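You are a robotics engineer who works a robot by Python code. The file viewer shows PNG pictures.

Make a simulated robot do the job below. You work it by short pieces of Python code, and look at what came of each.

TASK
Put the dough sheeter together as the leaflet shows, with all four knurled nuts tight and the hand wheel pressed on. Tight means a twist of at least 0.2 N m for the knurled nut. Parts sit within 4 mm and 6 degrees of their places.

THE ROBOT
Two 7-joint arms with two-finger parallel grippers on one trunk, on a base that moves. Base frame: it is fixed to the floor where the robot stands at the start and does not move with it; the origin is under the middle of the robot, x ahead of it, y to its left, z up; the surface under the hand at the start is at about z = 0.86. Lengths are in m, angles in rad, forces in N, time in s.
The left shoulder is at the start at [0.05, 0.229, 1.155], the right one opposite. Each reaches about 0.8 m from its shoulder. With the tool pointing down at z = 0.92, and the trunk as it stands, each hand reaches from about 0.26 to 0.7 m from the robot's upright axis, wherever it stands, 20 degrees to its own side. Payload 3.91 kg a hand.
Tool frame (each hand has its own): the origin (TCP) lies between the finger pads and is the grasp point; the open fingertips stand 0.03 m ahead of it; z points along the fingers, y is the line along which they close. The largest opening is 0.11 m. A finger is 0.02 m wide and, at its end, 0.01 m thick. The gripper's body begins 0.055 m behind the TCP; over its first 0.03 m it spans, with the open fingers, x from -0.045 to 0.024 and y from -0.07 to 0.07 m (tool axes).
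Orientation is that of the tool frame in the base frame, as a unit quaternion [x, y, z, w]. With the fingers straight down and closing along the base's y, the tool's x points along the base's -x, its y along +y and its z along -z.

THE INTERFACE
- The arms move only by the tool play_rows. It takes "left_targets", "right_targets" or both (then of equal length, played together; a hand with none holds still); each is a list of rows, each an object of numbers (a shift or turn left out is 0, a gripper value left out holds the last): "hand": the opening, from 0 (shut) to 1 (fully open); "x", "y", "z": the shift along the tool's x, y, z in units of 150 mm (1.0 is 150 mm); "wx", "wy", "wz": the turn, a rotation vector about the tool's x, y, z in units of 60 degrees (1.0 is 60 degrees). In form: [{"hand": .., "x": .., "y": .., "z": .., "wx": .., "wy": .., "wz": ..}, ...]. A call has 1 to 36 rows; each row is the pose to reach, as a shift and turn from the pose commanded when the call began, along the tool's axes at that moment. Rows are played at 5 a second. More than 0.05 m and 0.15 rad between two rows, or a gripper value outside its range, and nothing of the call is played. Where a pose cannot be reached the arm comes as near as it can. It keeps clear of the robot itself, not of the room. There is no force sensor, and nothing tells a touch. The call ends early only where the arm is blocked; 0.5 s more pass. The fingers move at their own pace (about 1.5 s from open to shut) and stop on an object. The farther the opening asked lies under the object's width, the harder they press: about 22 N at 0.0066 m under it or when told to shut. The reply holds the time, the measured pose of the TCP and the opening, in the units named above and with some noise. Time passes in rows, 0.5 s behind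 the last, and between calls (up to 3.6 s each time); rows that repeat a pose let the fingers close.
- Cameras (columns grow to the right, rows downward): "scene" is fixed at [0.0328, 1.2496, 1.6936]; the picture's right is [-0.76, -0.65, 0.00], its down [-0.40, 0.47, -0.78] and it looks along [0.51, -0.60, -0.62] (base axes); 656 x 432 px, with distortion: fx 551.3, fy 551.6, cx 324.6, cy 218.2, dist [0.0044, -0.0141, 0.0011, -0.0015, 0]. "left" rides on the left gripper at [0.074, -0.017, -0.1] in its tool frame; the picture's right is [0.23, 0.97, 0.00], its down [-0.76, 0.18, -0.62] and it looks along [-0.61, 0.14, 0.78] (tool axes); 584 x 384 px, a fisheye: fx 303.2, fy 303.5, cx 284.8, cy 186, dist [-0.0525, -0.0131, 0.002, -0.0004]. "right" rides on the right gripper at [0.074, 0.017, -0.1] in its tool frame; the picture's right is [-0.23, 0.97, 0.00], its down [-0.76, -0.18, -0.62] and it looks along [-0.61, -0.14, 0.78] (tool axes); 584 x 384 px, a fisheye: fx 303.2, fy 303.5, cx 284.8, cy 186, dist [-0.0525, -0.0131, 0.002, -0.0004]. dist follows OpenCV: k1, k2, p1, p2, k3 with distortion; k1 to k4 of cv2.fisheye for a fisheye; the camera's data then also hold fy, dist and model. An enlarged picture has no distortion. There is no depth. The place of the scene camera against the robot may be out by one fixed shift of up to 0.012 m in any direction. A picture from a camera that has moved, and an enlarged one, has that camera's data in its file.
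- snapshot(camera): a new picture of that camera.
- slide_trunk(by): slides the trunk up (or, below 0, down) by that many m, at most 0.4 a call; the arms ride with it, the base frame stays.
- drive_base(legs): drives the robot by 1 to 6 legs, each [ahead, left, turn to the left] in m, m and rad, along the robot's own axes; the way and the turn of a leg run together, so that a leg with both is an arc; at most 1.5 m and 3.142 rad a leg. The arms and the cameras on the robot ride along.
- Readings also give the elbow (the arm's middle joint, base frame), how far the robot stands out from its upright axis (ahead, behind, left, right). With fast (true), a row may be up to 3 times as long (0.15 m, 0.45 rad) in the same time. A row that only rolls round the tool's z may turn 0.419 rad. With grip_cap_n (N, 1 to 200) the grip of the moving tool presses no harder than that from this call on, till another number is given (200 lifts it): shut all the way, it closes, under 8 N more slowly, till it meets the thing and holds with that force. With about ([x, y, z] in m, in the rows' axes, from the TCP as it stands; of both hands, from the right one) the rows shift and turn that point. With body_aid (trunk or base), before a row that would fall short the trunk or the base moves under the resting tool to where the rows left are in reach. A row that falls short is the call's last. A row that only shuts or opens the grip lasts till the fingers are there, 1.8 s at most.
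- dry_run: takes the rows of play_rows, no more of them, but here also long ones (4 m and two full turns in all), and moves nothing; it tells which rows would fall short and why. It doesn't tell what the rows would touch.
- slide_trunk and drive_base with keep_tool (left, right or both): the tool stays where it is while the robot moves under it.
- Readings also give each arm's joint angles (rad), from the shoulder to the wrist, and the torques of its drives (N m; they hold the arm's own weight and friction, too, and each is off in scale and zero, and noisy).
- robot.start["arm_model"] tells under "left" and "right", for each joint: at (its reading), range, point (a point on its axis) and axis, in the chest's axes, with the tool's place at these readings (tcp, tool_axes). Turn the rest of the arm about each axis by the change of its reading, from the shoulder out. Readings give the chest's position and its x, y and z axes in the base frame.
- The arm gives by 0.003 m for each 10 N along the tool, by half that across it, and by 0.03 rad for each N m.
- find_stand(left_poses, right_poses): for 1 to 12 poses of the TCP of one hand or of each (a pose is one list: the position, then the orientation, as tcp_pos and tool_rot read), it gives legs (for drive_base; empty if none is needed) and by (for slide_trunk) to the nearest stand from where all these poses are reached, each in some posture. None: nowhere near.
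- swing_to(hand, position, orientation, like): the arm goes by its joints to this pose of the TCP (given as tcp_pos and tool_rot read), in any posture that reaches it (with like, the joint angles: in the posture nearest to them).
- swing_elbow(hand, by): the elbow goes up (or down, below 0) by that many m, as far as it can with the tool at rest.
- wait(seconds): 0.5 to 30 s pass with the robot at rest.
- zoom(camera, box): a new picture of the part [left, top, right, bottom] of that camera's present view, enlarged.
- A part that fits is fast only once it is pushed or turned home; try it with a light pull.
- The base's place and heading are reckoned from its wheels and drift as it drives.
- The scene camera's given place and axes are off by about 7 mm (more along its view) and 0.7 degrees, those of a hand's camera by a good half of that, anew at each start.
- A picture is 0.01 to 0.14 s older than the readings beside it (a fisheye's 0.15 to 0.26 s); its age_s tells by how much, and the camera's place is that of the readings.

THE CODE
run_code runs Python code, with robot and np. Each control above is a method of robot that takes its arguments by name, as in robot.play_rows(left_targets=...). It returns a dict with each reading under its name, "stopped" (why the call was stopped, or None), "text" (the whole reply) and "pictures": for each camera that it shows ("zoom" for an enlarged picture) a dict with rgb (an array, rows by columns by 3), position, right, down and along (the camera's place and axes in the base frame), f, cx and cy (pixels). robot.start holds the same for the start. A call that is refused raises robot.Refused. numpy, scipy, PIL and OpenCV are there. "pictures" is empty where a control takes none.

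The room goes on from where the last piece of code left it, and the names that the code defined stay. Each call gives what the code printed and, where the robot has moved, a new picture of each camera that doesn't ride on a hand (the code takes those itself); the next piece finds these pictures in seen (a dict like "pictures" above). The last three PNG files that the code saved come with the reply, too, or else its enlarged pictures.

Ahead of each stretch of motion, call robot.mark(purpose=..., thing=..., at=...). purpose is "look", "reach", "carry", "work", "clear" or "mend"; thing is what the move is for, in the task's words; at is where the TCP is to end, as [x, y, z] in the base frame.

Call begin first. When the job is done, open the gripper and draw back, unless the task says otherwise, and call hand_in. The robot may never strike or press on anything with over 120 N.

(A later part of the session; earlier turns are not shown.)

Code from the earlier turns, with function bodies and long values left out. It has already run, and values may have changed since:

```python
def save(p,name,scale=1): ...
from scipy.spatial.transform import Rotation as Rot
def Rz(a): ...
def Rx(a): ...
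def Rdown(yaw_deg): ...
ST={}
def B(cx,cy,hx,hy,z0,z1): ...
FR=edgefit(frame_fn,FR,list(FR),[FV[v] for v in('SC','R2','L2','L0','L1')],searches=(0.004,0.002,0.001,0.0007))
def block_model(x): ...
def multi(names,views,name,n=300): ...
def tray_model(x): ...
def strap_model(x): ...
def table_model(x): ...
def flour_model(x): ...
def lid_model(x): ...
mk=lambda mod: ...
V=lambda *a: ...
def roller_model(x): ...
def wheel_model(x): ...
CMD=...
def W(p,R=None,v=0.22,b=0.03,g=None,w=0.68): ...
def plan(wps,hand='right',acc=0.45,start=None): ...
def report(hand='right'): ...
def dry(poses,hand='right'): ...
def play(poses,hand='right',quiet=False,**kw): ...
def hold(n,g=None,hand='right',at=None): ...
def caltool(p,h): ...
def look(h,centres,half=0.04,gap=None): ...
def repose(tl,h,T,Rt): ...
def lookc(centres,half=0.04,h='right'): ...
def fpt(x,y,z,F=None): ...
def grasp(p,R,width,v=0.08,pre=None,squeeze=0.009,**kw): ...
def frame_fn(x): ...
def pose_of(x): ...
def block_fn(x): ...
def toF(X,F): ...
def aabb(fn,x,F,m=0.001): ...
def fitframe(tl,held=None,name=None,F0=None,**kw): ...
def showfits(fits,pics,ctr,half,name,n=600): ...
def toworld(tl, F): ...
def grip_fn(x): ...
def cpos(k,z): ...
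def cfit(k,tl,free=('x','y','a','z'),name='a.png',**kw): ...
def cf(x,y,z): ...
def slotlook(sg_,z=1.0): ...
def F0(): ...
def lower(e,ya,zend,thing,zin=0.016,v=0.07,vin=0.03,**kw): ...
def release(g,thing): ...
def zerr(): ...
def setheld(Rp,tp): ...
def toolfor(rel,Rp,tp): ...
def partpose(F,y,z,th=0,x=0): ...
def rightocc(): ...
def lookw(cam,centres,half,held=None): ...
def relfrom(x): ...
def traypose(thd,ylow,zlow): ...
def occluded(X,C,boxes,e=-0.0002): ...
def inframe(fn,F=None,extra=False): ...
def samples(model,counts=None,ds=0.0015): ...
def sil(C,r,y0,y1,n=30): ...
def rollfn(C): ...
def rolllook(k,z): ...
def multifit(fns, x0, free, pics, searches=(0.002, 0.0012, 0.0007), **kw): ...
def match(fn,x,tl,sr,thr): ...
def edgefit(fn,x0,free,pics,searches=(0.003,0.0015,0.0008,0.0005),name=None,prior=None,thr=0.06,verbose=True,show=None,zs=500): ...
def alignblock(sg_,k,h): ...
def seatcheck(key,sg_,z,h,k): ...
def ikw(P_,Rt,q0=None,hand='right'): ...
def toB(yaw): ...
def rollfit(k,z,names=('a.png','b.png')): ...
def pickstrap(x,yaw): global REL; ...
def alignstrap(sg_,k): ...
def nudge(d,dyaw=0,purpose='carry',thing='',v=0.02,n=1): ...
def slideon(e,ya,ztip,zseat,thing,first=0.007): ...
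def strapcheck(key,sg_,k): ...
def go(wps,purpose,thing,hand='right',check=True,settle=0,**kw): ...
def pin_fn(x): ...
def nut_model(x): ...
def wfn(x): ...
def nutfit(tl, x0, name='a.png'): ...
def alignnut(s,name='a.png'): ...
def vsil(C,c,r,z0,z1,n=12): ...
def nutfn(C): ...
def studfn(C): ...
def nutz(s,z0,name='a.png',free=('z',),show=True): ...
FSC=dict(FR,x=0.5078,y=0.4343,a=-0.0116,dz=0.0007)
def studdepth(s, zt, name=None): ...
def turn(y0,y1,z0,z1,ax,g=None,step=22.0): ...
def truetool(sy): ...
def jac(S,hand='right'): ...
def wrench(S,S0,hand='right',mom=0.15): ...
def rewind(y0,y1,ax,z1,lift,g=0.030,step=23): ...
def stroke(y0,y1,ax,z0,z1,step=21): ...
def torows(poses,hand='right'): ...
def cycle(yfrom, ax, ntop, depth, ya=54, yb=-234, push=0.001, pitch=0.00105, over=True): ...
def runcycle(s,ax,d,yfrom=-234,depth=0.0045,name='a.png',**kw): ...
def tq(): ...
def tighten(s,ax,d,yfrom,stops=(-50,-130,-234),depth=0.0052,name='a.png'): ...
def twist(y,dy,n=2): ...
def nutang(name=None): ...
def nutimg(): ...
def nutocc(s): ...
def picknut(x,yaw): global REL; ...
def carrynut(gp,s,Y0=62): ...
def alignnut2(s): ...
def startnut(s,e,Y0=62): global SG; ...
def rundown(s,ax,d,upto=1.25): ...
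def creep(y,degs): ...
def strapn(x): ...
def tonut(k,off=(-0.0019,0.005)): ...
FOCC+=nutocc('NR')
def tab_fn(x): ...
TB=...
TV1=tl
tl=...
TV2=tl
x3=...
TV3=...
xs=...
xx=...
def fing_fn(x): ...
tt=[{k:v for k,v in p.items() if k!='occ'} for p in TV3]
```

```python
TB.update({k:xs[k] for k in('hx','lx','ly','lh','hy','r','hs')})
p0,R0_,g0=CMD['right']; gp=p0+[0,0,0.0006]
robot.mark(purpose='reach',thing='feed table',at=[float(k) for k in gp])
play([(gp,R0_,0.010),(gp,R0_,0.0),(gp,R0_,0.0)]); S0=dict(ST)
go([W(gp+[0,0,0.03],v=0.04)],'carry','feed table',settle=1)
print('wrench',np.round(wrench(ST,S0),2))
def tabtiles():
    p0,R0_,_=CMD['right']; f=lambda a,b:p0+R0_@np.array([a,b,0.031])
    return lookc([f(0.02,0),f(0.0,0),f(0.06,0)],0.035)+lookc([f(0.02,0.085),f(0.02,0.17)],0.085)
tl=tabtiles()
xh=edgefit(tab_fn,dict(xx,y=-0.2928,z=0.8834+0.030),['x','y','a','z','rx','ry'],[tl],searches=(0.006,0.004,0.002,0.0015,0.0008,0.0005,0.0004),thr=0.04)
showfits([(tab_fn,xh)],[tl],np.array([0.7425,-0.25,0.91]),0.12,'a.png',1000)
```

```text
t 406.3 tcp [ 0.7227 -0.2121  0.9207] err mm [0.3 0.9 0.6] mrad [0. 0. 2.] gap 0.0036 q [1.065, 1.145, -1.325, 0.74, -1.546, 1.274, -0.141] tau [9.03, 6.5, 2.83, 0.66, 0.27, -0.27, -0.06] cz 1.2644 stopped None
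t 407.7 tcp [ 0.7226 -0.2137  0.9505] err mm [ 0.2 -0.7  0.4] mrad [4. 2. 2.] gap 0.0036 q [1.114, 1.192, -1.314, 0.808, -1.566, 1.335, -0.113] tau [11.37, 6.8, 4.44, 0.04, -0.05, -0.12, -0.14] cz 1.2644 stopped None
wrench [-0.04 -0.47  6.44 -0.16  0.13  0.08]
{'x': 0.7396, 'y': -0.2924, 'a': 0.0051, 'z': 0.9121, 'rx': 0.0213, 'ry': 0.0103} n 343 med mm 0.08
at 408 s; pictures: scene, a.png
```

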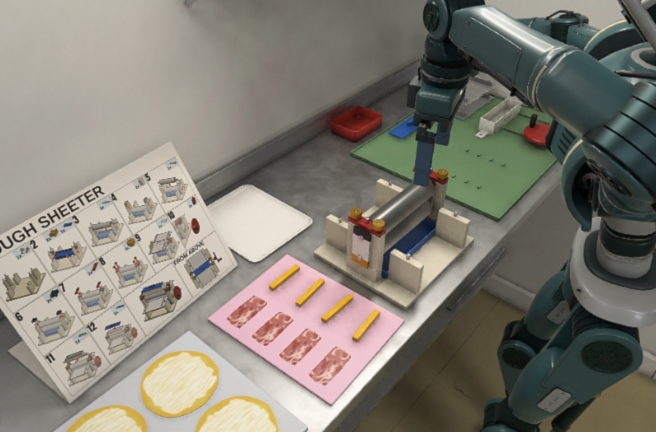

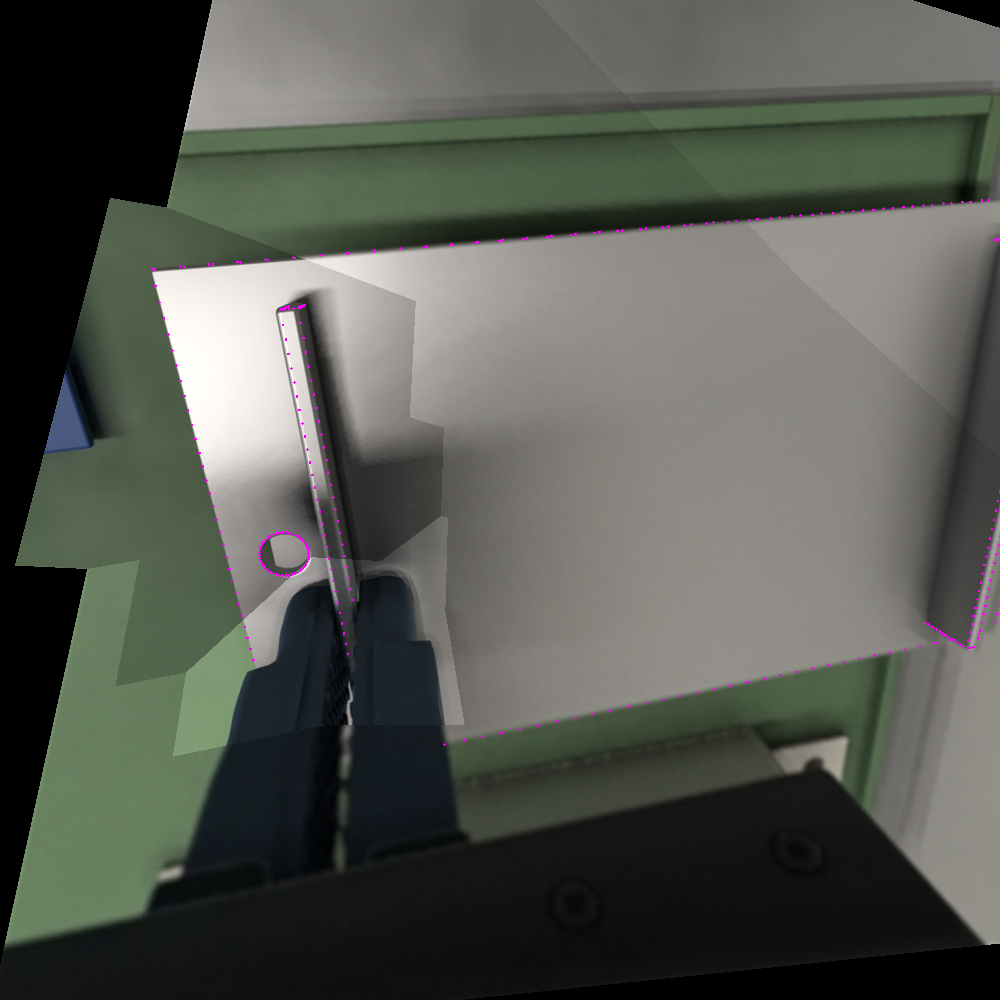

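```python
print([np.round(b[:2],4).tolist() for b in FOCC]); print({k:round(float(v),4) for k,v in FR.items() if k!='occ'})
REL=setheld(*pose_of(xh)); print(np.round(REL[1],4))
def tabtarget(side,z,out=0.0,off=(-0.0012,0.0035)):
    Rp=Rz(FR['a']+np.pi); return toolfor(REL,Rp,fpt(side*(0.0885+out),0,z)+[*off,0])
pt,Rt=tabtarget(1,0.968,0.004); print(pt,Rot.from_matrix(Rt@Rdown(0).T).as_rotvec())
p0,R0_,_=CMD['right']
wps=[W(p0+[-0.015,0.02,0.07],Rdown(-176),v=0.12,b=0.04,w=0.55),W([0.63,0.03,1.085],Rdown(-95),b=0.12,w=0.62),W(pt+[0.016,-0.02,0.10],Rz(-0.12)@Rt,b=0.04,w=0.62),W(pt+[0.012,0,0.04],Rt,v=0.1,b=0.015),W(pt,v=0.05)]
ps=plan(wps); print(len(ps))
cor=np.array([[a*0.06,b*0.105,0] for a in(1,-1) for b in(1,-1)])
for p,R,g in ps[::2]:
    X=(cor@(R@REL[0]).T)+p+R@REL[1]; print(np.round(p,3),'xmin %.3f xmax %.3f ymin %.3f ymax %.3f zmin %.3f'%(X[:,0].min(),X[:,0].max(),X[:,1].min(),X[:,1].max(),X[:,2].min()))
print(dry(ps)['text'][:200])
sg=look('scene',[[0.74,-0.29,0.9]],0.16); save(sg[0],'a.png',1)
```

```text
[[[-0.0161, 0.1015, 0.9052], [0.0161, 0.1354, 0.9268]], [[-0.0219, 0.1283, 0.9052], [0.0219, 0.1354, 0.9268]], [[-0.0219, 0.1015, 0.9052], [0.0219, 0.1086, 0.9268]], [[-0.0161, -0.1354, 0.9052], [0.0161, -0.1015, 0.9268]], [[-0.0219, -0.1086, 0.9052], [0.0219, -0.1015, 0.9268]], [[-0.0219, -0.1354, 0.9052], [0.0219, -0.1283, 0.9268]], [[-0.0175, -0.101, 0.9085], [0.0175, 0.101, 0.9437]], [[-0.023, -0.101, 0.9165], [0.023, 0.101, 0.9357]], [[-0.0095, -0.101, 0.903], [0.0095, 0.101, 0.9492]], [[-0.006, -0.173, 0.92], [0.006, 0.137, 0.932]], [[-0.048, -0.105, 0.87], [0.048, 0.105, 0.891]], [[-0.0161, 0.1015, 0.9248], [0.0161, 0.1354, 0.9796]], [[-0.0219, 0.1283, 0.9248], [0.0219, 0.1354, 0.9796]], [[-0.0219, 0.1015, 0.9248], [0.0219, 0.1086, 0.9796]], [[-0.0161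, -0.1354, 0.9248], [0.0161, -0.1015, 0.9796]], [[-0.0219, -0.1086, 0.9248], [0.0219, -0.1015, 0.9796]], [[-0.0219, -0.1354, 0.9248], [0.0219, -0.1283, 0.9796]], [[-0.0175, -0.101, 0.9625], [0.0175, 0.101, 0.9975]], [[-0.023, -0.101, 0.9705], [0.023, 0.101, 0.9895]], [[-0.0095, -0.101, 0.957], [0.0095, 0.101, 1.003]], [[-0.006, -0.137, 0.974], [0.006, 0.137, 0.986]], [[-0.0161, 0.1015, 0.9782], [0.0161, 0.1354, 1.0]], [[-0.0219, 0.1283, 0.9782], [0.0219, 0.1354, 1.0]], [[-0.0219, 0.1015, 0.9782], [0.0219, 0.1086, 1.0]], [[-0.0161, -0.1354, 0.9782], [0.0161, -0.1015, 1.0]], [[-0.0219, -0.1086, 0.9782], [0.0219, -0.1015, 1.0]], [[-0.0219, -0.1354, 0.9782], [0.0219, -0.1283, 1.0]], [[-0.041, 0.1067, 0.9994], [0.041, 0.1303, 1.0098]], [[-0.005, 0.1135, 0.9994], [0.005, 0.1235, 1.0234]], [[-0.041, -0.1303, 0.9994], [0.041, -0.1067, 1.0098]], [[-0.005, -0.1235, 0.9994], [0.005, -0.1135, 1.0234]], [[-0.0406, 0.106, 1.009], [-0.0156, 0.131, 1.025]], [[0.0156, 0.106, 1.009], [0.0406, 0.131, 1.025]], [[0.0156, -0.131, 1.009], [0.0406, -0.106, 1.025]], [[-0.0406, -0.131, 1.009], [-0.0156, -0.106, 1.025]]]
{'x': 0.5082, 'y': 0.4338, 'a': -0.0121, 'bx': 0.1252, 'by': 0.1403, 'zb': 0.8705, 'zs': 0.9062, 'zp': 0.9976, 'zw': 0.9472, 'px': 0.0279, 'py': 0.1185, 'pw': 0.0118, 'pt': 0.0097, 'wx': 0.0864, 'wy': 0.0924, 'ww': 0.0356, 'wt': 0.0075, 'zt': 1.0265, 'zq': 0.9603, 'qx': 0.0885, 'rx': 0.0, 'ry': 0.0}
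[0.0172 0.0794 0.038 ]
[0.6157 0.3557 1.0041] [ 0.0214  0.0101 -0.0173]
35
[ 0.721 -0.211  0.958] xmin 0.677 xmax 0.800 ymin -0.396 ymax -0.184 zmin 0.918
[ 0.711 -0.196  1.002] xmin 0.666 xmax 0.798 ymin -0.383 ymax -0.166 zmin 0.961
[ 0.698 -0.166  1.028] xmin 0.650 xmax 0.818 ymin -0.355 ymax -0.122 zmin 0.987
[ 0.684 -0.127  1.039] xmin 0.634 xmax 0.840 ymin -0.310 ymax -0.068 zmin 0.999
[ 0.671 -0.088  1.051] xmin 0.622 xmax 0.852 ymin -0.253 ymax -0.017 zmin 1.010
[ 0.657 -0.049  1.062] xmin 0.612 xmax 0.854 ymin -0.187 ymax 0.029 zmin 1.021
[ 0.645 -0.009  1.072] xmin 0.607 xmax 0.845 ymin -0.110 ymax 0.072 zmin 1.032
[0.637 0.034 1.081] xmin 0.608 xmax 0.827 ymin -0.025 ymax 0.113 zmin 1.040
[0.632 0.08  1.087] xmin 0.595 xmax 0.821 ymin 0.033 ymax 0.185 zmin 1.047
[0.631 0.128 1.091] xmin 0.577 xmax 0.817 ymin 0.078 ymax 0.271 zmin 1.052
[0.631 0.177 1.094] xmin 0.564 xmax 0.804 ymin 0.128 ymax 0.351 zmin 1.056
[0.631 0.227 1.097] xmin 0.555 xmax 0.780 ymin 0.181 ymax 0.420 zmin 1.059
[0.631 0.277 1.1  ] xmin 0.551 xmax 0.747 ymin 0.236 ymax 0.477 zmin 1.063
[0.631 0.325 1.1  ] xmin 0.551 xmax 0.707 ymin 0.293 ymax 0.521 zmin 1.064
[0.629 0.347 1.071] xmin 0.551 xmax 0.684 ymin 0.319 ymax 0.537 zmin 1.035
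[0.626 0.355 1.04 ] xmin 0.548 xmax 0.671 ymin 0.330 ymax 0.541 zmin 1.004
[0.621 0.356 1.021] xmin 0.543 xmax 0.666 ymin 0.331 ymax 0.542 zmin 0.984
[0.616 0.356 1.004] xmin 0.538 xmax 0.661 ymin 0.331 ymax 0.542 zmin 0.968
every row is in reach
at 408 s; pictures: scene, a.png
```

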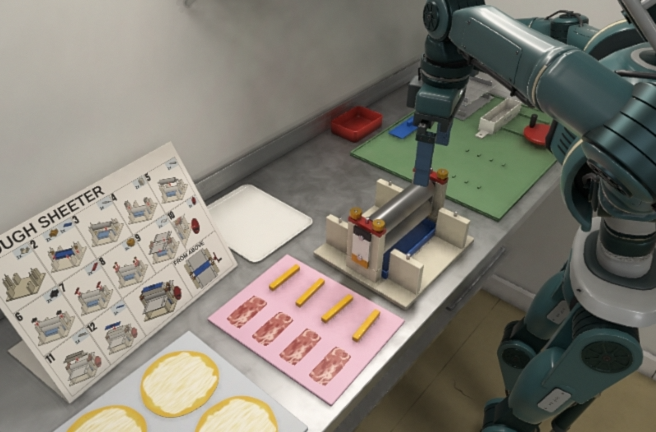

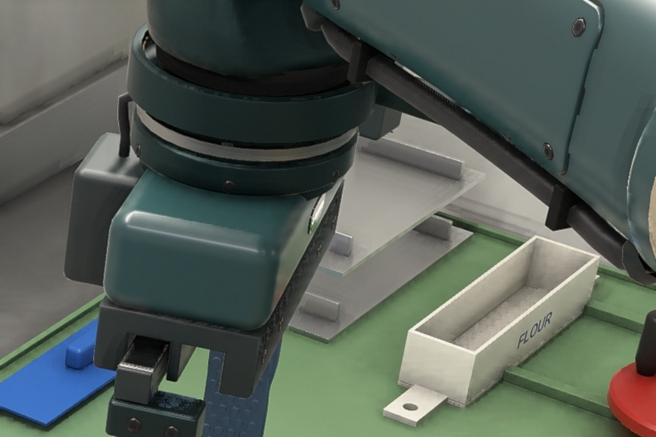

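```python
side=1
pt,Rt=tabtarget(side,0.970,0.017)
wps=[W(p0+[-0.015,0.02,0.07],Rdown(-176),v=0.12,b=0.04,w=0.55),W([0.63,0.03,1.085],Rdown(-95),b=0.12,w=0.62),W(pt+[0.008,-0.02,0.095],Rz(-0.12)@Rt,b=0.04,w=0.62),W(pt+[0.004,0,0.04],Rt,v=0.1,b=0.015),W(pt,v=0.06)]
go(wps,'carry','feed table',settle=1)
def aligntab(side,name='a.png'):
    global REL
    p0,R0_,_=CMD['right']; Rp=R0_@REL[0]; tp=p0+R0_@REL[1]; ro=Rot.from_matrix(Rp).as_euler('XYZ')
    x0=dict(TB,x=tp[0],y=tp[1],z=tp[2],rx=ro[0],ry=ro[1],a=ro[2])
    tl=tabtiles()+lookc([fpt(0,-0.1185,1.0),fpt(0,0.1185,1.0),fpt(side*0.0885,-0.0924,0.955)],0.045)
    hb=edgefit(tab_fn,x0,['x','y','a','z','rx','ry'],[tl],searches=(0.002,0.0015,0.0008,0.0005,0.0004),thr=0.04)
    REL=setheld(*pose_of(hb)); print('in hand',np.round(REL[1],4))
    F=fitframe(tl,(tab_fn,hb),F0=F0()); tw=toworld(tl,F)
    _,R1_,t1=frame_fn(F); _,R2_,t2=frame_fn(FR); Q=R2_@R1_.T; Rw,tw_=pose_of(hb); Rw=Q@Rw; tw_=Q@(tw_-t1)+t2; ro=Rot.from_matrix(Rw).as_euler('XYZ')
    hw=dict(TB,x=tw_[0],y=tw_[1],z=tw_[2],rx=ro[0],ry=ro[1],a=ro[2])
    def rep(n,h):
        Rw,t=pose_of(h); print(n,'holes in frame mm',[np.round((toF(t+Rw@[0,s*0.0924,0],FR)-[side*0.0885,-s*0.0924,0.9472])*1e3,1).tolist() for s in(1,-1)],'ry %.4f'%h['ry'])
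    rep('hand',hw)
    sg=lookw('scene',[fpt(side*0.06,0.07,0.97),fpt(-0.07,0,0.93)],0.12,(tab_fn,hw))
    lg=lookw('left',[fpt(side*0.09,0.09,0.96),fpt(side*0.09,-0.09,0.96),fpt(-side*0.08,0.09,0.94),fpt(-side*0.08,-0.09,0.94),fpt(0,0.1185,1.0),fpt(0,-0.1185,1.0)],0.06,(tab_fn,hw))
    def tocc(x):
        m,R,t=tab_fn(x); fm,Rf,tf=frame_fn(FR); A=Rf.T@R; b=Rf.T@(t-tf)
        m['occ']=[(bx[0],bx[1],A.T,b) for bx in fm['boxes']+fm['occ']]; return m,R,t
    h2=edgefit(tocc,hw,['x','y','a','z','rx','ry'],[tw,sg,lg],searches=(0.002,0.0015,0.001,0.0006),thr=0.04); rep('joint',h2)
    showfits([(tocc,h2),(frame_fn,dict(FR,occ=aabb(tab_fn,h2,FR)))],[tw,sg,lg],fpt(side*0.08,0,0.965),0.125,name,660)
    return hw,h2,(tw,sg,lg),tocc
hw,h2,vs,tocc=aligntab(side)
```

```text
t 414.8 tcp [0.6279 0.3567 1.0046] err mm [-0.8  1.2 -1.5] mrad [-1.4 -2.2  3.3] gap 0.0036 q [1.349, 0.377, -1.454, 1.431, -1.766, 1.557, -1.789] tau [16.71, 0.74, 6.85, 1.99, 0.39, -0.39, -0.12] cz 1.2628 stopped None
{'x': 0.6126, 'y': 0.4358, 'a': 3.1313, 'z': 0.9693, 'rx': 0.0077, 'ry': -0.007} n 302 med mm 0.11
in hand [0.0171 0.0792 0.0387]
{'x': 0.5082, 'y': 0.436, 'a': -0.011, 'dz': -0.0003, 'rx': -0.0004, 'ry': -0.0016} n 236 med mm 0.10
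hand holes in frame mm [[15.9, 1.0, 21.4], [15.7, 1.0, 22.9]] ry -0.0054
{'x': 0.5077, 'y': 0.4344, 'a': -0.0116, 'dz': 0.0007, 'rx': -0.0012, 'ry': -0.0008} n 988 med mm 0.16
{'x': 0.5097, 'y': 0.4357, 'a': -0.0089, 'dz': -0.0006, 'rx': -0.0022, 'ry': 0.0018} n 897 med mm 0.13
{'x': 0.6126, 'y': 0.4339, 'a': 3.1284, 'z': 0.9703, 'rx': 0.0065, 'ry': 0.0115} n 879 med mm 0.18
joint holes in frame mm [[15.8, 1.3, 22.5], [16.0, 1.3, 23.7]] ry 0.0115
at 415 s; pictures: scene, a.png
```

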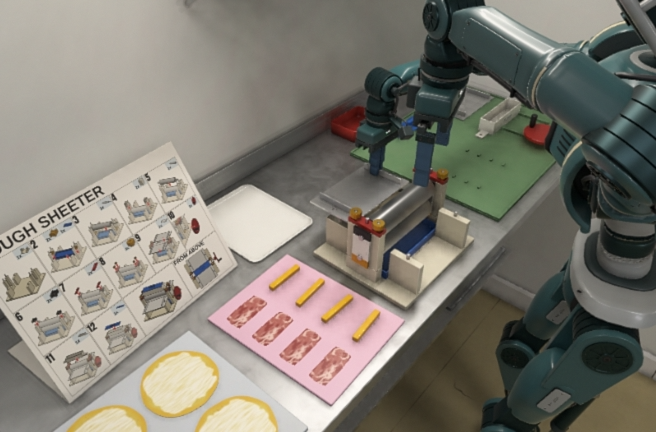

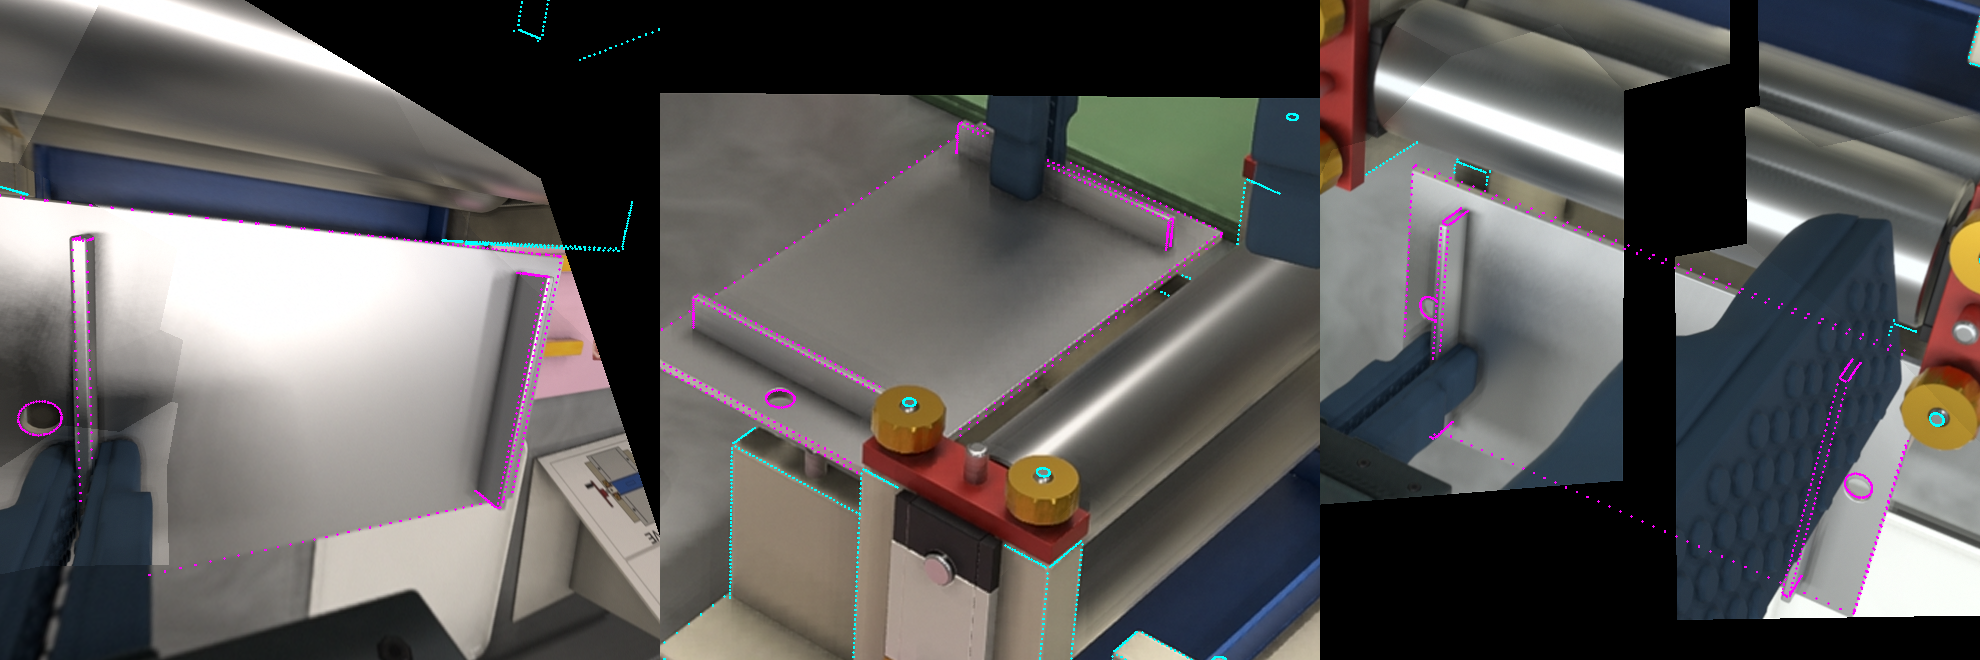

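```python
p0,R0_,_=CMD['right']; d=Rz(FR['a'])@np.array([-0.0159,-0.0012,0]); zs=p0[2]-0.0220
top=p0+d; Rn=Rx(-0.004)@R0_
go([W([top[0],top[1],zs+0.0185],Rn,v=0.04,b=0.003),W([top[0],top[1],zs+0.006],v=0.025)],'carry','feed table')
print('zerr',zerr())
hw,h2,vs,tocc=aligntab(side)
```

```text
t 416.2 tcp [0.6131 0.3555 0.9905] err mm [0.3 1.  0.4] mrad [ 2.6 -2.2  3.3] gap 0.0036 q [1.318, 0.391, -1.473, 1.487, -1.792, 1.532, -1.744] tau [16.1, -0.11, 6.55, 1.81, 0.24, -0.38, -0.05] cz 1.2628 stopped None
zerr 0.00037876127886871114
{'x': 0.5966, 'y': 0.4346, 'a': 3.1323, 'z': 0.953, 'rx': 0.0122, 'ry': -0.0108} n 258 med mm 0.09
in hand [0.0172 0.0791 0.0387]
{'x': 0.5079, 'y': 0.4367, 'a': -0.0127, 'dz': -0.0005, 'rx': -0.0003, 'ry': -0.0002} n 137 med mm 0.15
hand holes in frame mm [[0.5, -0.9, 5.1], [-0.2, -0.9, 7.4]] ry -0.0106
{'x': 0.5075, 'y': 0.4346, 'a': -0.0116, 'dz': 0.0011, 'rx': -0.0013, 'ry': -0.0022} n 1004 med mm 0.17
{'x': 0.5097, 'y': 0.4357, 'a': -0.0092, 'dz': -0.0007, 'rx': -0.0022, 'ry': 0.0022} n 961 med mm 0.13
{'x': 0.597, 'y': 0.432, 'a': 3.1308, 'z': 0.9528, 'rx': 0.0052, 'ry': 0.0079} n 607 med mm 0.17
joint holes in frame mm [[0.4, -0.8, 5.2], [0.2, -0.8, 6.1]] ry 0.0079
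at 416 s; pictures: scene, a.png
```

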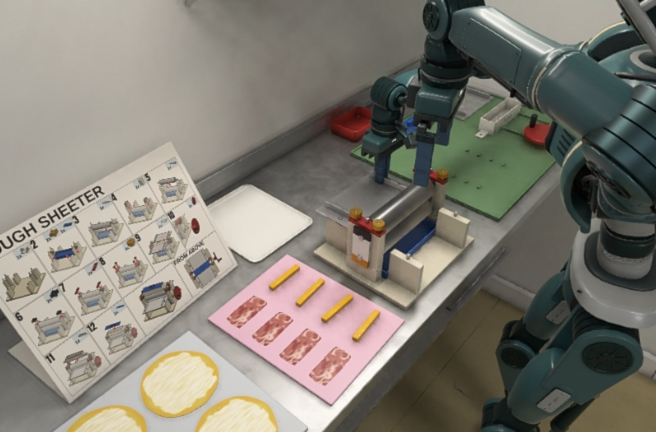

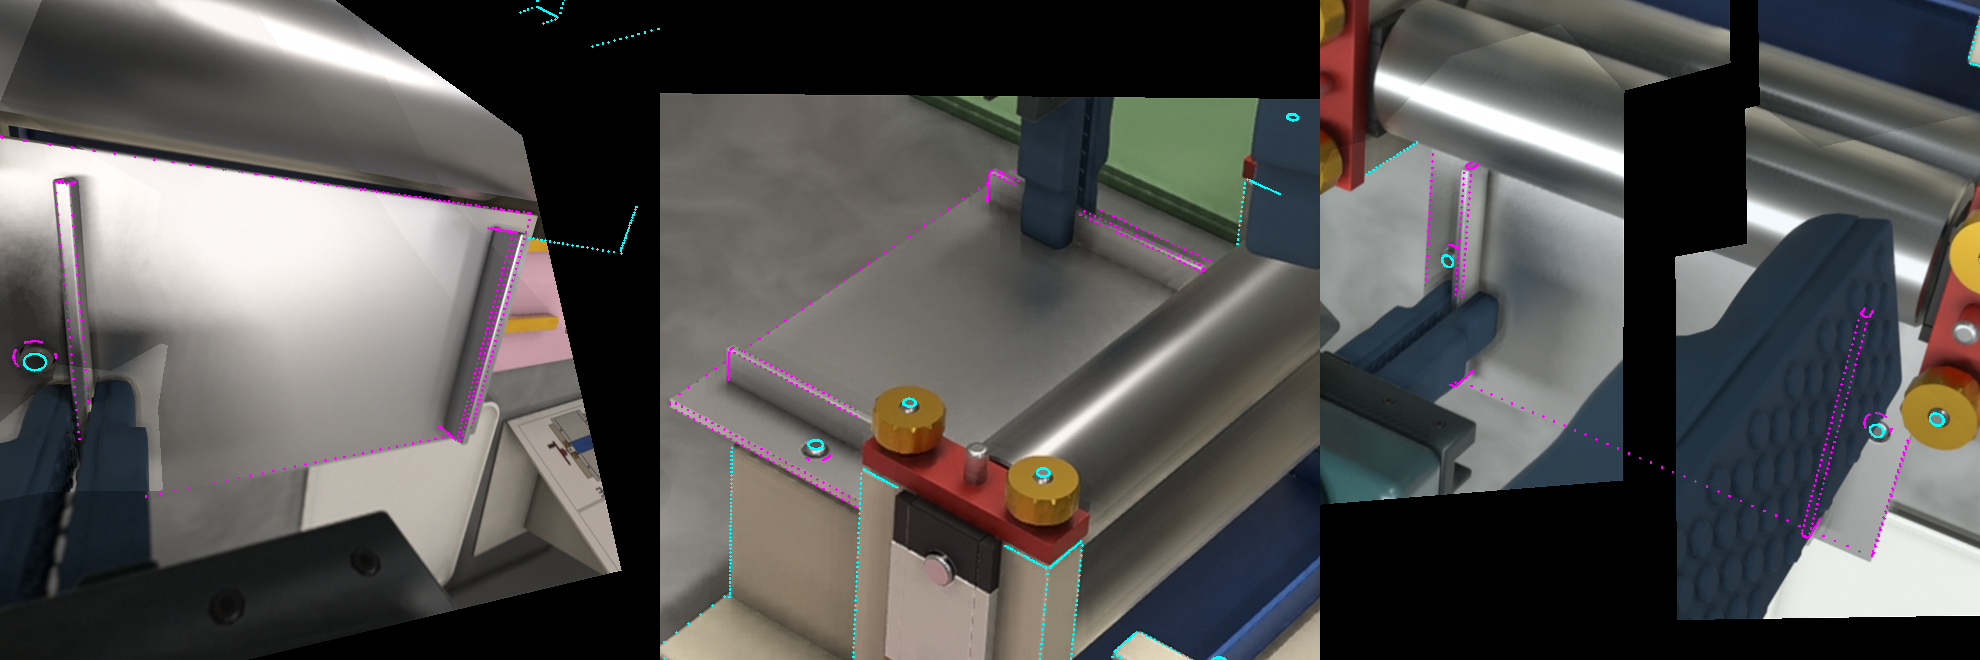

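```python
c=fpt(0.0885,0.0924,0.957)
sg2=look('scene',[c],0.08); sg2=toworld(sg2,FSC)
showfits([[],[],[]],[sg2,vs[2],vs[0]],c,0.035,'a.png',600)
showfits([[]],[vs[0]],fpt(0.0885,-0.0924,0.957),0.02,'b.png',500)
```

```text
at 416 s; pictures: a.png, b.png
```

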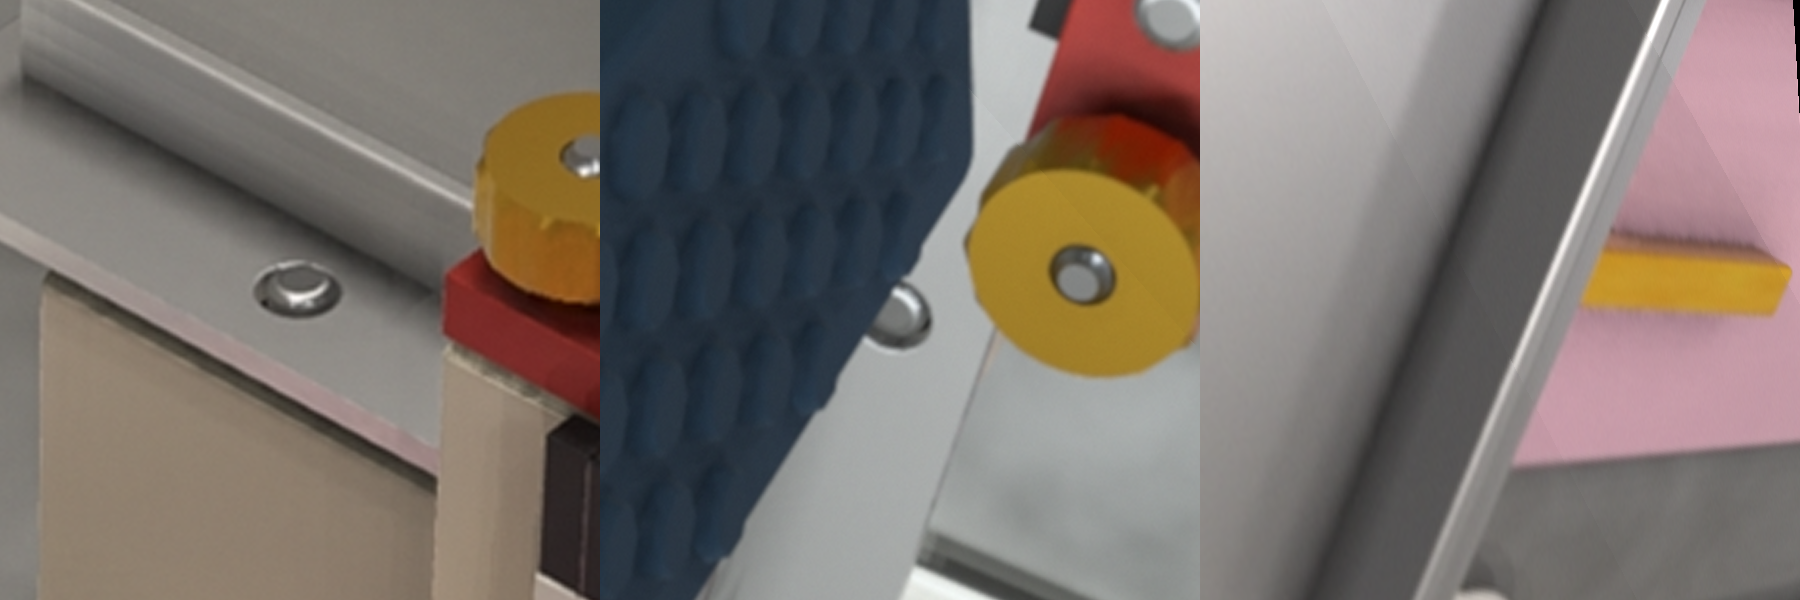

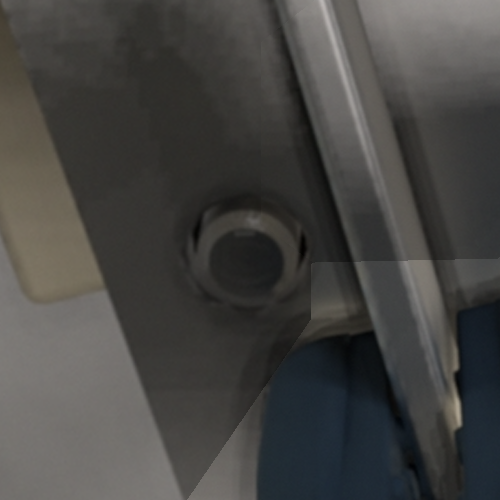

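```python
p0,R0_,_=CMD['right']
go([W(p0+[-0.0003,0.0003,-0.0050],Rz(0.005)@Rx(-0.003)@R0_,v=0.02)],'carry','feed table')
release(0.020,'feed table')
sg2=toworld(look('scene',[fpt(0.0885,0.0,0.957)],0.15),FSC)
tabseat=lambda side:dict(TB,x=fpt(side*0.0885,0,0)[0],y=fpt(side*0.0885,0,0)[1],z=0.9472,a=FR['a'],rx=0,ry=0)
showfits([(tocc,tabseat(1))],[sg2],fpt(0.0885,0.02,0.957),0.11,'a.png',900)
```

```text
t 416.9 tcp [0.6124 0.3565 0.9859] err mm [-0.1  1.7  0.8] mrad [-0.4 -2.1 -3.7] gap 0.0036 q [1.314, 0.384, -1.478, 1.48, -1.798, 1.531, -1.742] tau [15.68, -0.07, 6.46, 1.76, 0.24, -0.45, -0.12] cz 1.2628 stopped None
t 417.7 tcp [0.6124 0.3566 0.9859] err mm [-0.1  1.8  0.8] mrad [-0.4 -2.1 -3.7] gap 0.0199 q [1.314, 0.384, -1.48, 1.478, -1.798, 1.531, -1.744] tau [14.32, 0.86, 5.56, 1.84, 0.24, -0.18, -0.11] cz 1.2628 stopped None
at 418 s; pictures: scene, a.png
```

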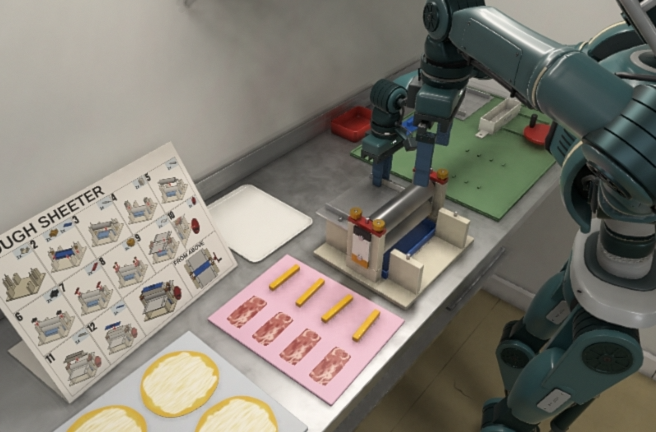

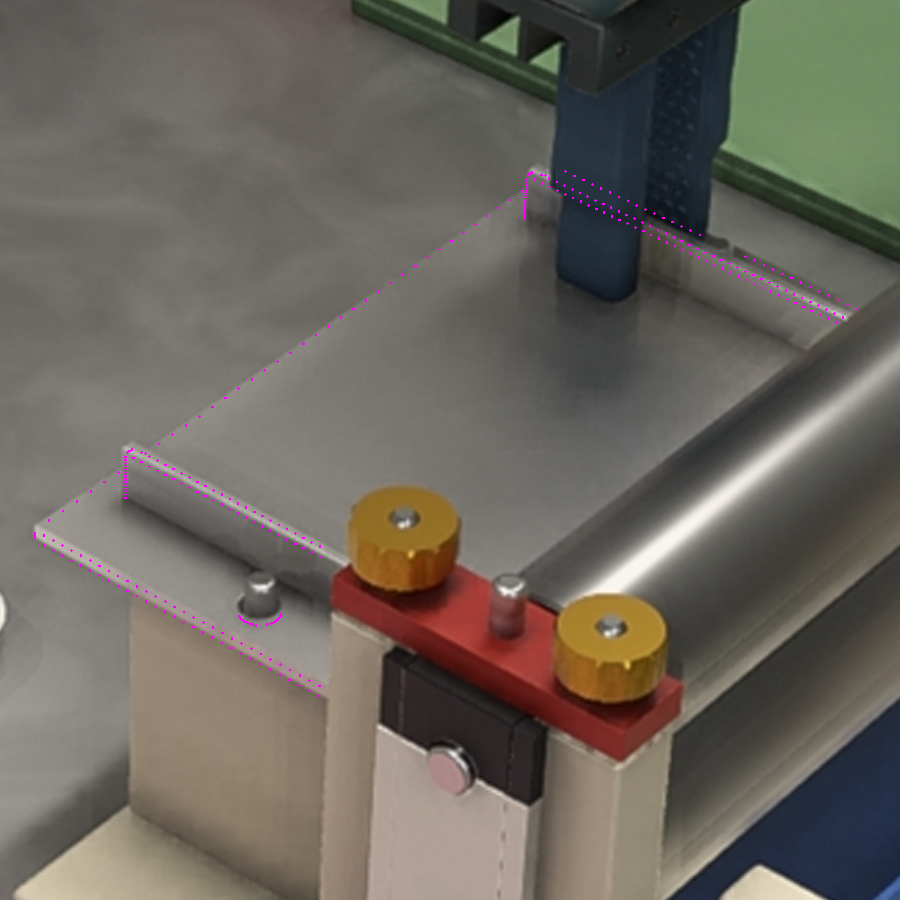

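```python
FOCC+=[B(0.0885,0,0.0605,0.105,0.9475,0.9505)]+[B(0.0885,s_*0.080,0.052,0.002,0.95,0.9648) for s_ in(1,-1)]
p0=CMD['right'][0]; c=np.array([0.7224,-0.213,0.935])
go([W([p0[0],p0[1],1.045],v=0.15,b=0.02),W([0.63,0.07,1.05],Rdown(-95),b=0.1),W(c+[-0.005,0.015,0.05],Rdown(-176),b=0.035,g=0.018),W(c,Rdown(-180),v=0.1)],'reach','feed table',settle=1)
tl=lookc([[0.7425,-0.21,0.87],[0.70,-0.21,0.87],[0.785,-0.21,0.87]],0.035)+lookc([[0.7425,-0.3,0.867],[0.7425,-0.385,0.867]],0.08)
x=edgefit(tab_fn,dict(TB,x=0.7393,y=-0.2925,z=0.867,a=0),['x','y','a','z','rx'],[tl],searches=(0.004,0.003,0.0015,0.0008,0.0005,0.0004),thr=0.04,prior=dict(rx=0.002))
showfits([(tab_fn,x)],[tl],np.array([0.7425,-0.26,0.867]),0.13,'a.png',1000)
```

```text
t 423.9 tcp [ 0.7227 -0.2122  0.9345] err mm [ 0.3  0.8 -0.5] mrad [2. 4. 2.] gap 0.0186 q [1.101, 1.169, -1.332, 0.773, -1.555, 1.311, -0.126] tau [9.76, 6.82, 3.54, 0.12, 0.09, -0.21, -0.08] cz 1.2625 stopped None
{'x': 0.7384, 'y': -0.2925, 'a': -0.0075, 'z': 0.8662, 'rx': -0.0122} n 387 med mm 0.08
at 424 s; pictures: scene, a.png
```

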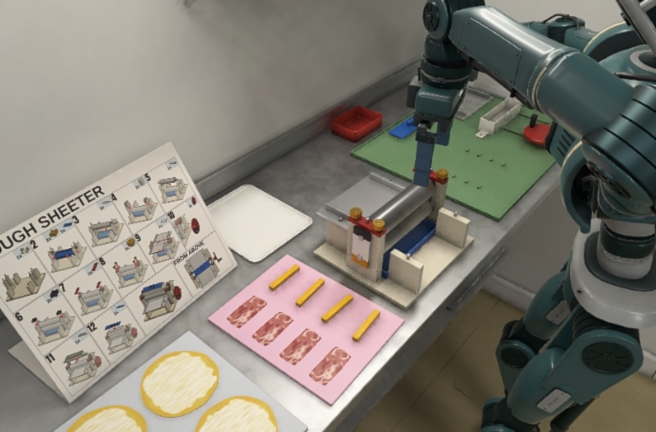

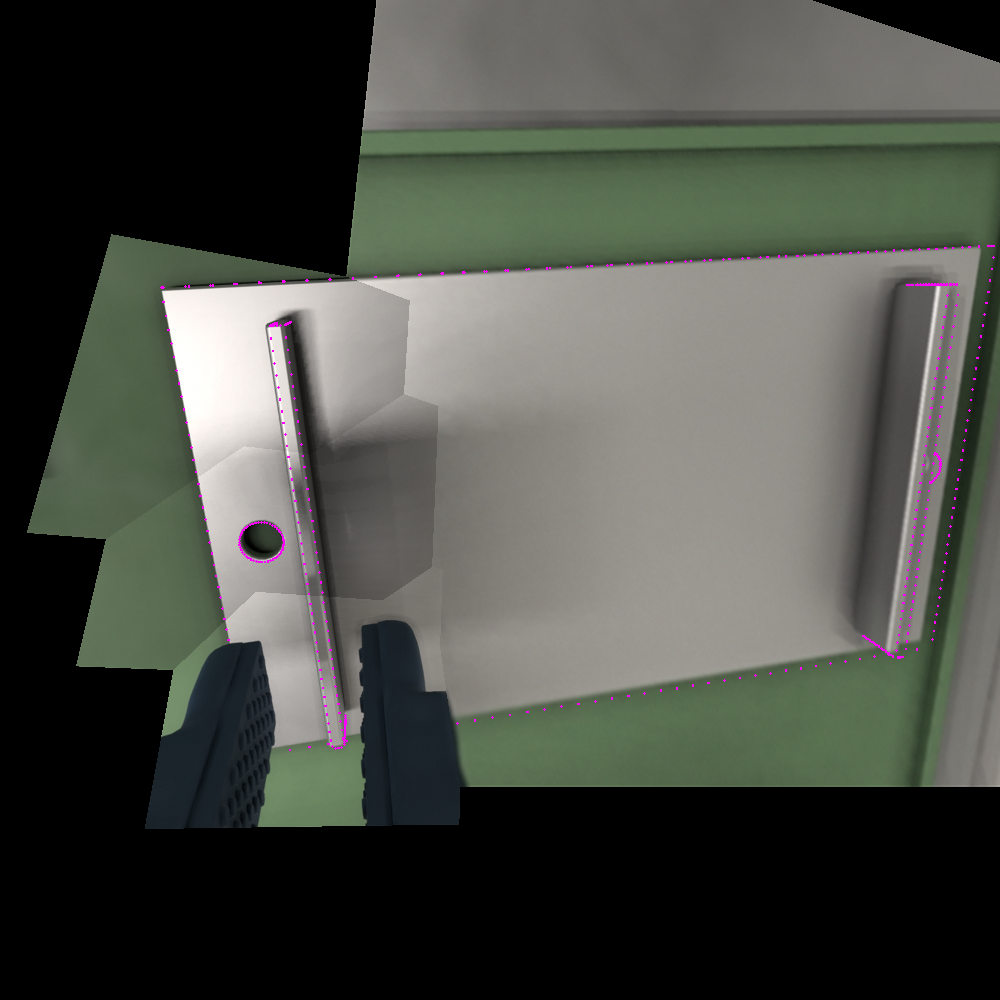

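```python
x=edgefit(tab_fn,dict(TB,x=0.7388,y=-0.2922,z=0.864,a=-0.003,rx=0),['x','y','a','z'],[tl],searches=(0.002,0.0015,0.0008,0.0005,0.0004),thr=0.04)
x=edgefit(tab_fn,x,['x','y','a','z','rx','ry'],[tl],searches=(0.0008,0.0005,0.0004),thr=0.04)
showfits([(tab_fn,x)],[tl],np.array([0.7425,-0.26,0.867]),0.13,'a.png',1000)
```

```text
{'x': 0.7384, 'y': -0.2921, 'a': -0.0073, 'z': 0.8633} n 412 med mm 0.05
{'x': 0.7384, 'y': -0.292, 'a': -0.0062, 'z': 0.863, 'rx': -0.0032, 'ry': -0.004} n 421 med mm 0.08
at 424 s; pictures: a.png
```

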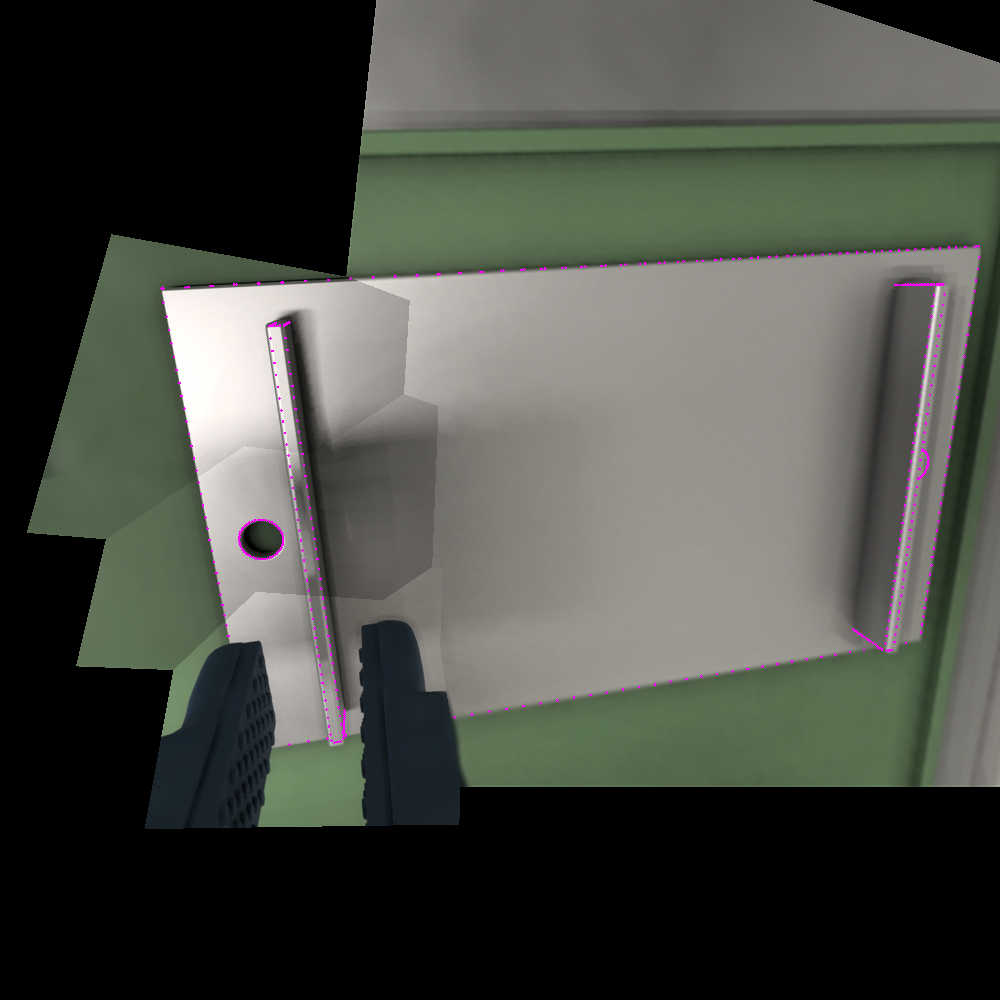

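```python
gp=np.array([0.7384-0.0169,-0.2921+0.0797-0.0002,0.9030]); Ra=Rz(-0.007)@Rdown(-180)
go([W(gp+[0,0,0.018],Ra,v=0.08,b=0.008,g=0.014),W(gp,v=0.05,g=0.011)],'reach','feed table',settle=2)
tl=tabtiles()
xx=edgefit(tab_fn,dict(x,z=0.8655,rx=0,ry=0),['x','y','a','z'],[tl],searches=(0.002,0.0015,0.0008,0.0005,0.0004),thr=0.04)
print('TCP over plate bottom',gp[2]-xx['z'])
showfits([(tab_fn,xx)],[tl],np.array([0.74,-0.215,0.87]),0.06,'a.png',800)
```

```text
t 425.6 tcp [ 0.7218 -0.2112  0.9026] err mm [ 0.3  1.4 -0.4] mrad [ 2.  4. -1.] gap 0.0115 q [1.044, 1.115, -1.33, 0.693, -1.531, 1.25, -0.152] tau [10.04, 7.81, 3.14, 0.06, 0.19, -0.12, -0.09] cz 1.2625 stopped None
{'x': 0.7381, 'y': -0.2917, 'a': -0.0031, 'z': 0.8658} n 375 med mm 0.07
TCP over plate bottom 0.037188531422472915
at 426 s; pictures: scene, a.png
```

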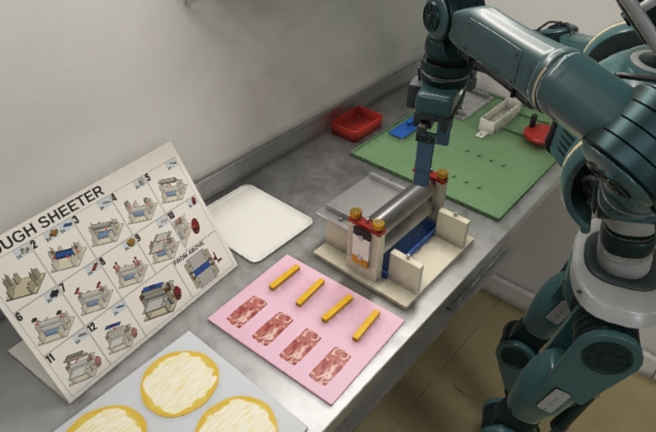

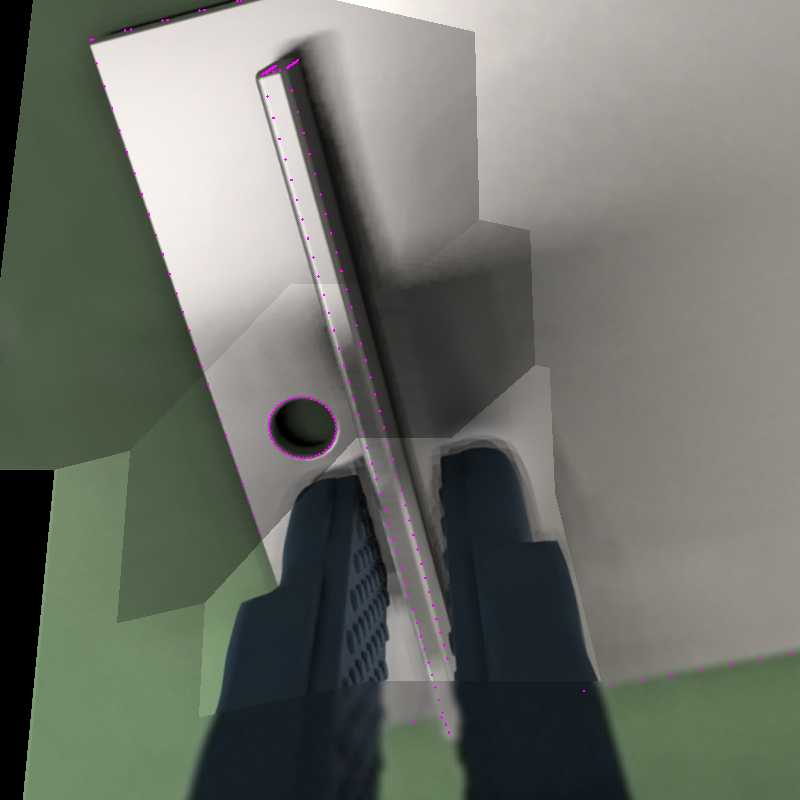

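```python
p0,R0_,g0=CMD['right']; gp=p0-[0,0,0.0007]
robot.mark(purpose='reach',thing='feed table',at=[float(k) for k in gp])
play([(gp,R0_,0.008),(gp,R0_,0.0),(gp,R0_,0.0)])
side=-1; pt,Rt=tabtarget(side,0.970,0.017,off=(-0.0003,0.0025)); Rt=Rx(-0.004)@Rt; p0=gp
wps=[W(p0+[0,0,0.03],v=0.06,b=0.015),W(p0+[-0.02,0.025,0.095],Rdown(-174),v=0.14,b=0.04,w=0.55),W([0.60,0.06,1.10],Rdown(-95),b=0.12,w=0.62),W(pt+[-0.004,-0.02,0.10],Rz(-0.12)@Rt,b=0.035,w=0.62),W(pt+[-0.005,0,0.045],Rt,v=0.1,b=0.015),W(pt,v=0.06)]
ps=plan(wps); print(len(ps))
for p,R,g in ps[::2]+ps[-1:]:
    X=(cor@(R@REL[0]).T)+p+R@REL[1]; print(np.round(p,3),'xmin %.3f xmax %.3f ymin %.3f ymax %.3f zmin %.3f'%(X[:,0].min(),X[:,0].max(),X[:,1].min(),X[:,1].max(),X[:,2].min()))
print(robot.dry_run(right_targets=torows(ps[1::2]+ps[-1:],'right'))['text'][:400])
print({k:v for k,v in ST.items() if 'stand' in k or 'chest' in k or 'out' in k})
tl=tabtiles(); xx=edgefit(tab_fn,xx,['x','y','a','z'],[tl],searches=(0.002,0.0015,0.0008,0.0005,0.0004),thr=0.04); print(gp[2]-xx['z'])
showfits([(tab_fn,xx)],[tl],np.array([0.74,-0.215,0.87]),0.06,'a.png',500)
```

```text
t 426.6 tcp [ 0.7227 -0.2104  0.9027] err mm [1.2 2.2 0.4] mrad [2. 4. 1.] gap 0.0035 q [1.042, 1.112, -1.33, 0.689, -1.531, 1.248, -0.155] tau [10.21, 7.63, 3.0, -0.1, 0.13, -0.09, -0.04] cz 1.2625 stopped None
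36
[ 0.721 -0.213  0.91 ] xmin 0.678 xmax 0.798 ymin -0.397 ymax -0.187 zmin 0.870
[ 0.72  -0.211  0.934] xmin 0.677 xmax 0.798 ymin -0.395 ymax -0.185 zmin 0.894
[ 0.706 -0.193  0.98 ] xmin 0.661 xmax 0.798 ymin -0.380 ymax -0.161 zmin 0.940
[ 0.688 -0.156  1.011] xmin 0.639 xmax 0.815 ymin -0.345 ymax -0.109 zmin 0.970
[ 0.67  -0.111  1.029] xmin 0.620 xmax 0.830 ymin -0.292 ymax -0.050 zmin 0.989
[ 0.652 -0.067  1.047] xmin 0.603 xmax 0.836 ymin -0.228 ymax 0.006 zmin 1.007
[ 0.634 -0.022  1.066] xmin 0.589 xmax 0.831 ymin -0.154 ymax 0.057 zmin 1.025
[0.614 0.022 1.082] xmin 0.577 xmax 0.812 ymin -0.072 ymax 0.103 zmin 1.041
[0.591 0.067 1.093] xmin 0.563 xmax 0.778 ymin 0.015 ymax 0.145 zmin 1.053
[0.565 0.112 1.1  ] xmin 0.524 xmax 0.754 ymin 0.064 ymax 0.224 zmin 1.059
[0.535 0.157 1.103] xmin 0.479 xmax 0.720 ymin 0.107 ymax 0.306 zmin 1.062
[0.505 0.202 1.104] xmin 0.436 xmax 0.674 ymin 0.153 ymax 0.380 zmin 1.064
[0.475 0.248 1.105] xmin 0.397 xmax 0.618 ymin 0.202 ymax 0.442 zmin 1.065
[0.445 0.293 1.107] xmin 0.364 xmax 0.553 ymin 0.253 ymax 0.493 zmin 1.067
[0.419 0.334 1.102] xmin 0.339 xmax 0.487 ymin 0.303 ymax 0.527 zmin 1.063
[0.414 0.352 1.068] xmin 0.336 xmax 0.465 ymin 0.325 ymax 0.540 zmin 1.030
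[0.415 0.358 1.04 ] xmin 0.338 xmax 0.460 ymin 0.332 ymax 0.543 zmin 1.001
[0.418 0.358 1.016] xmin 0.340 xmax 0.463 ymin 0.332 ymax 0.543 zmin 0.977
[0.419 0.358 1.008] xmin 0.341 xmax 0.464 ymin 0.332 ymax 0.543 zmin 0.969
every row is in reach
{'stands out': [0.524, 0.295, 0.543, 0.703], 'chest position': [0.122, 0.2773, 1.2625], 'chest axes': [[0.9568, 0.2909, 0.0], [-0.2909, 0.9568, 0.0], [0.0, 0.0, 1.0]], "right joints allow a turn about the tool's z of": [3.142, -2.793]}
{'x': 0.7382, 'y': -0.2925, 'a': -0.0018, 'z': 0.8662} n 355 med mm 0.07
0.036149543191462796
at 427 s; pictures: scene, a.png
```

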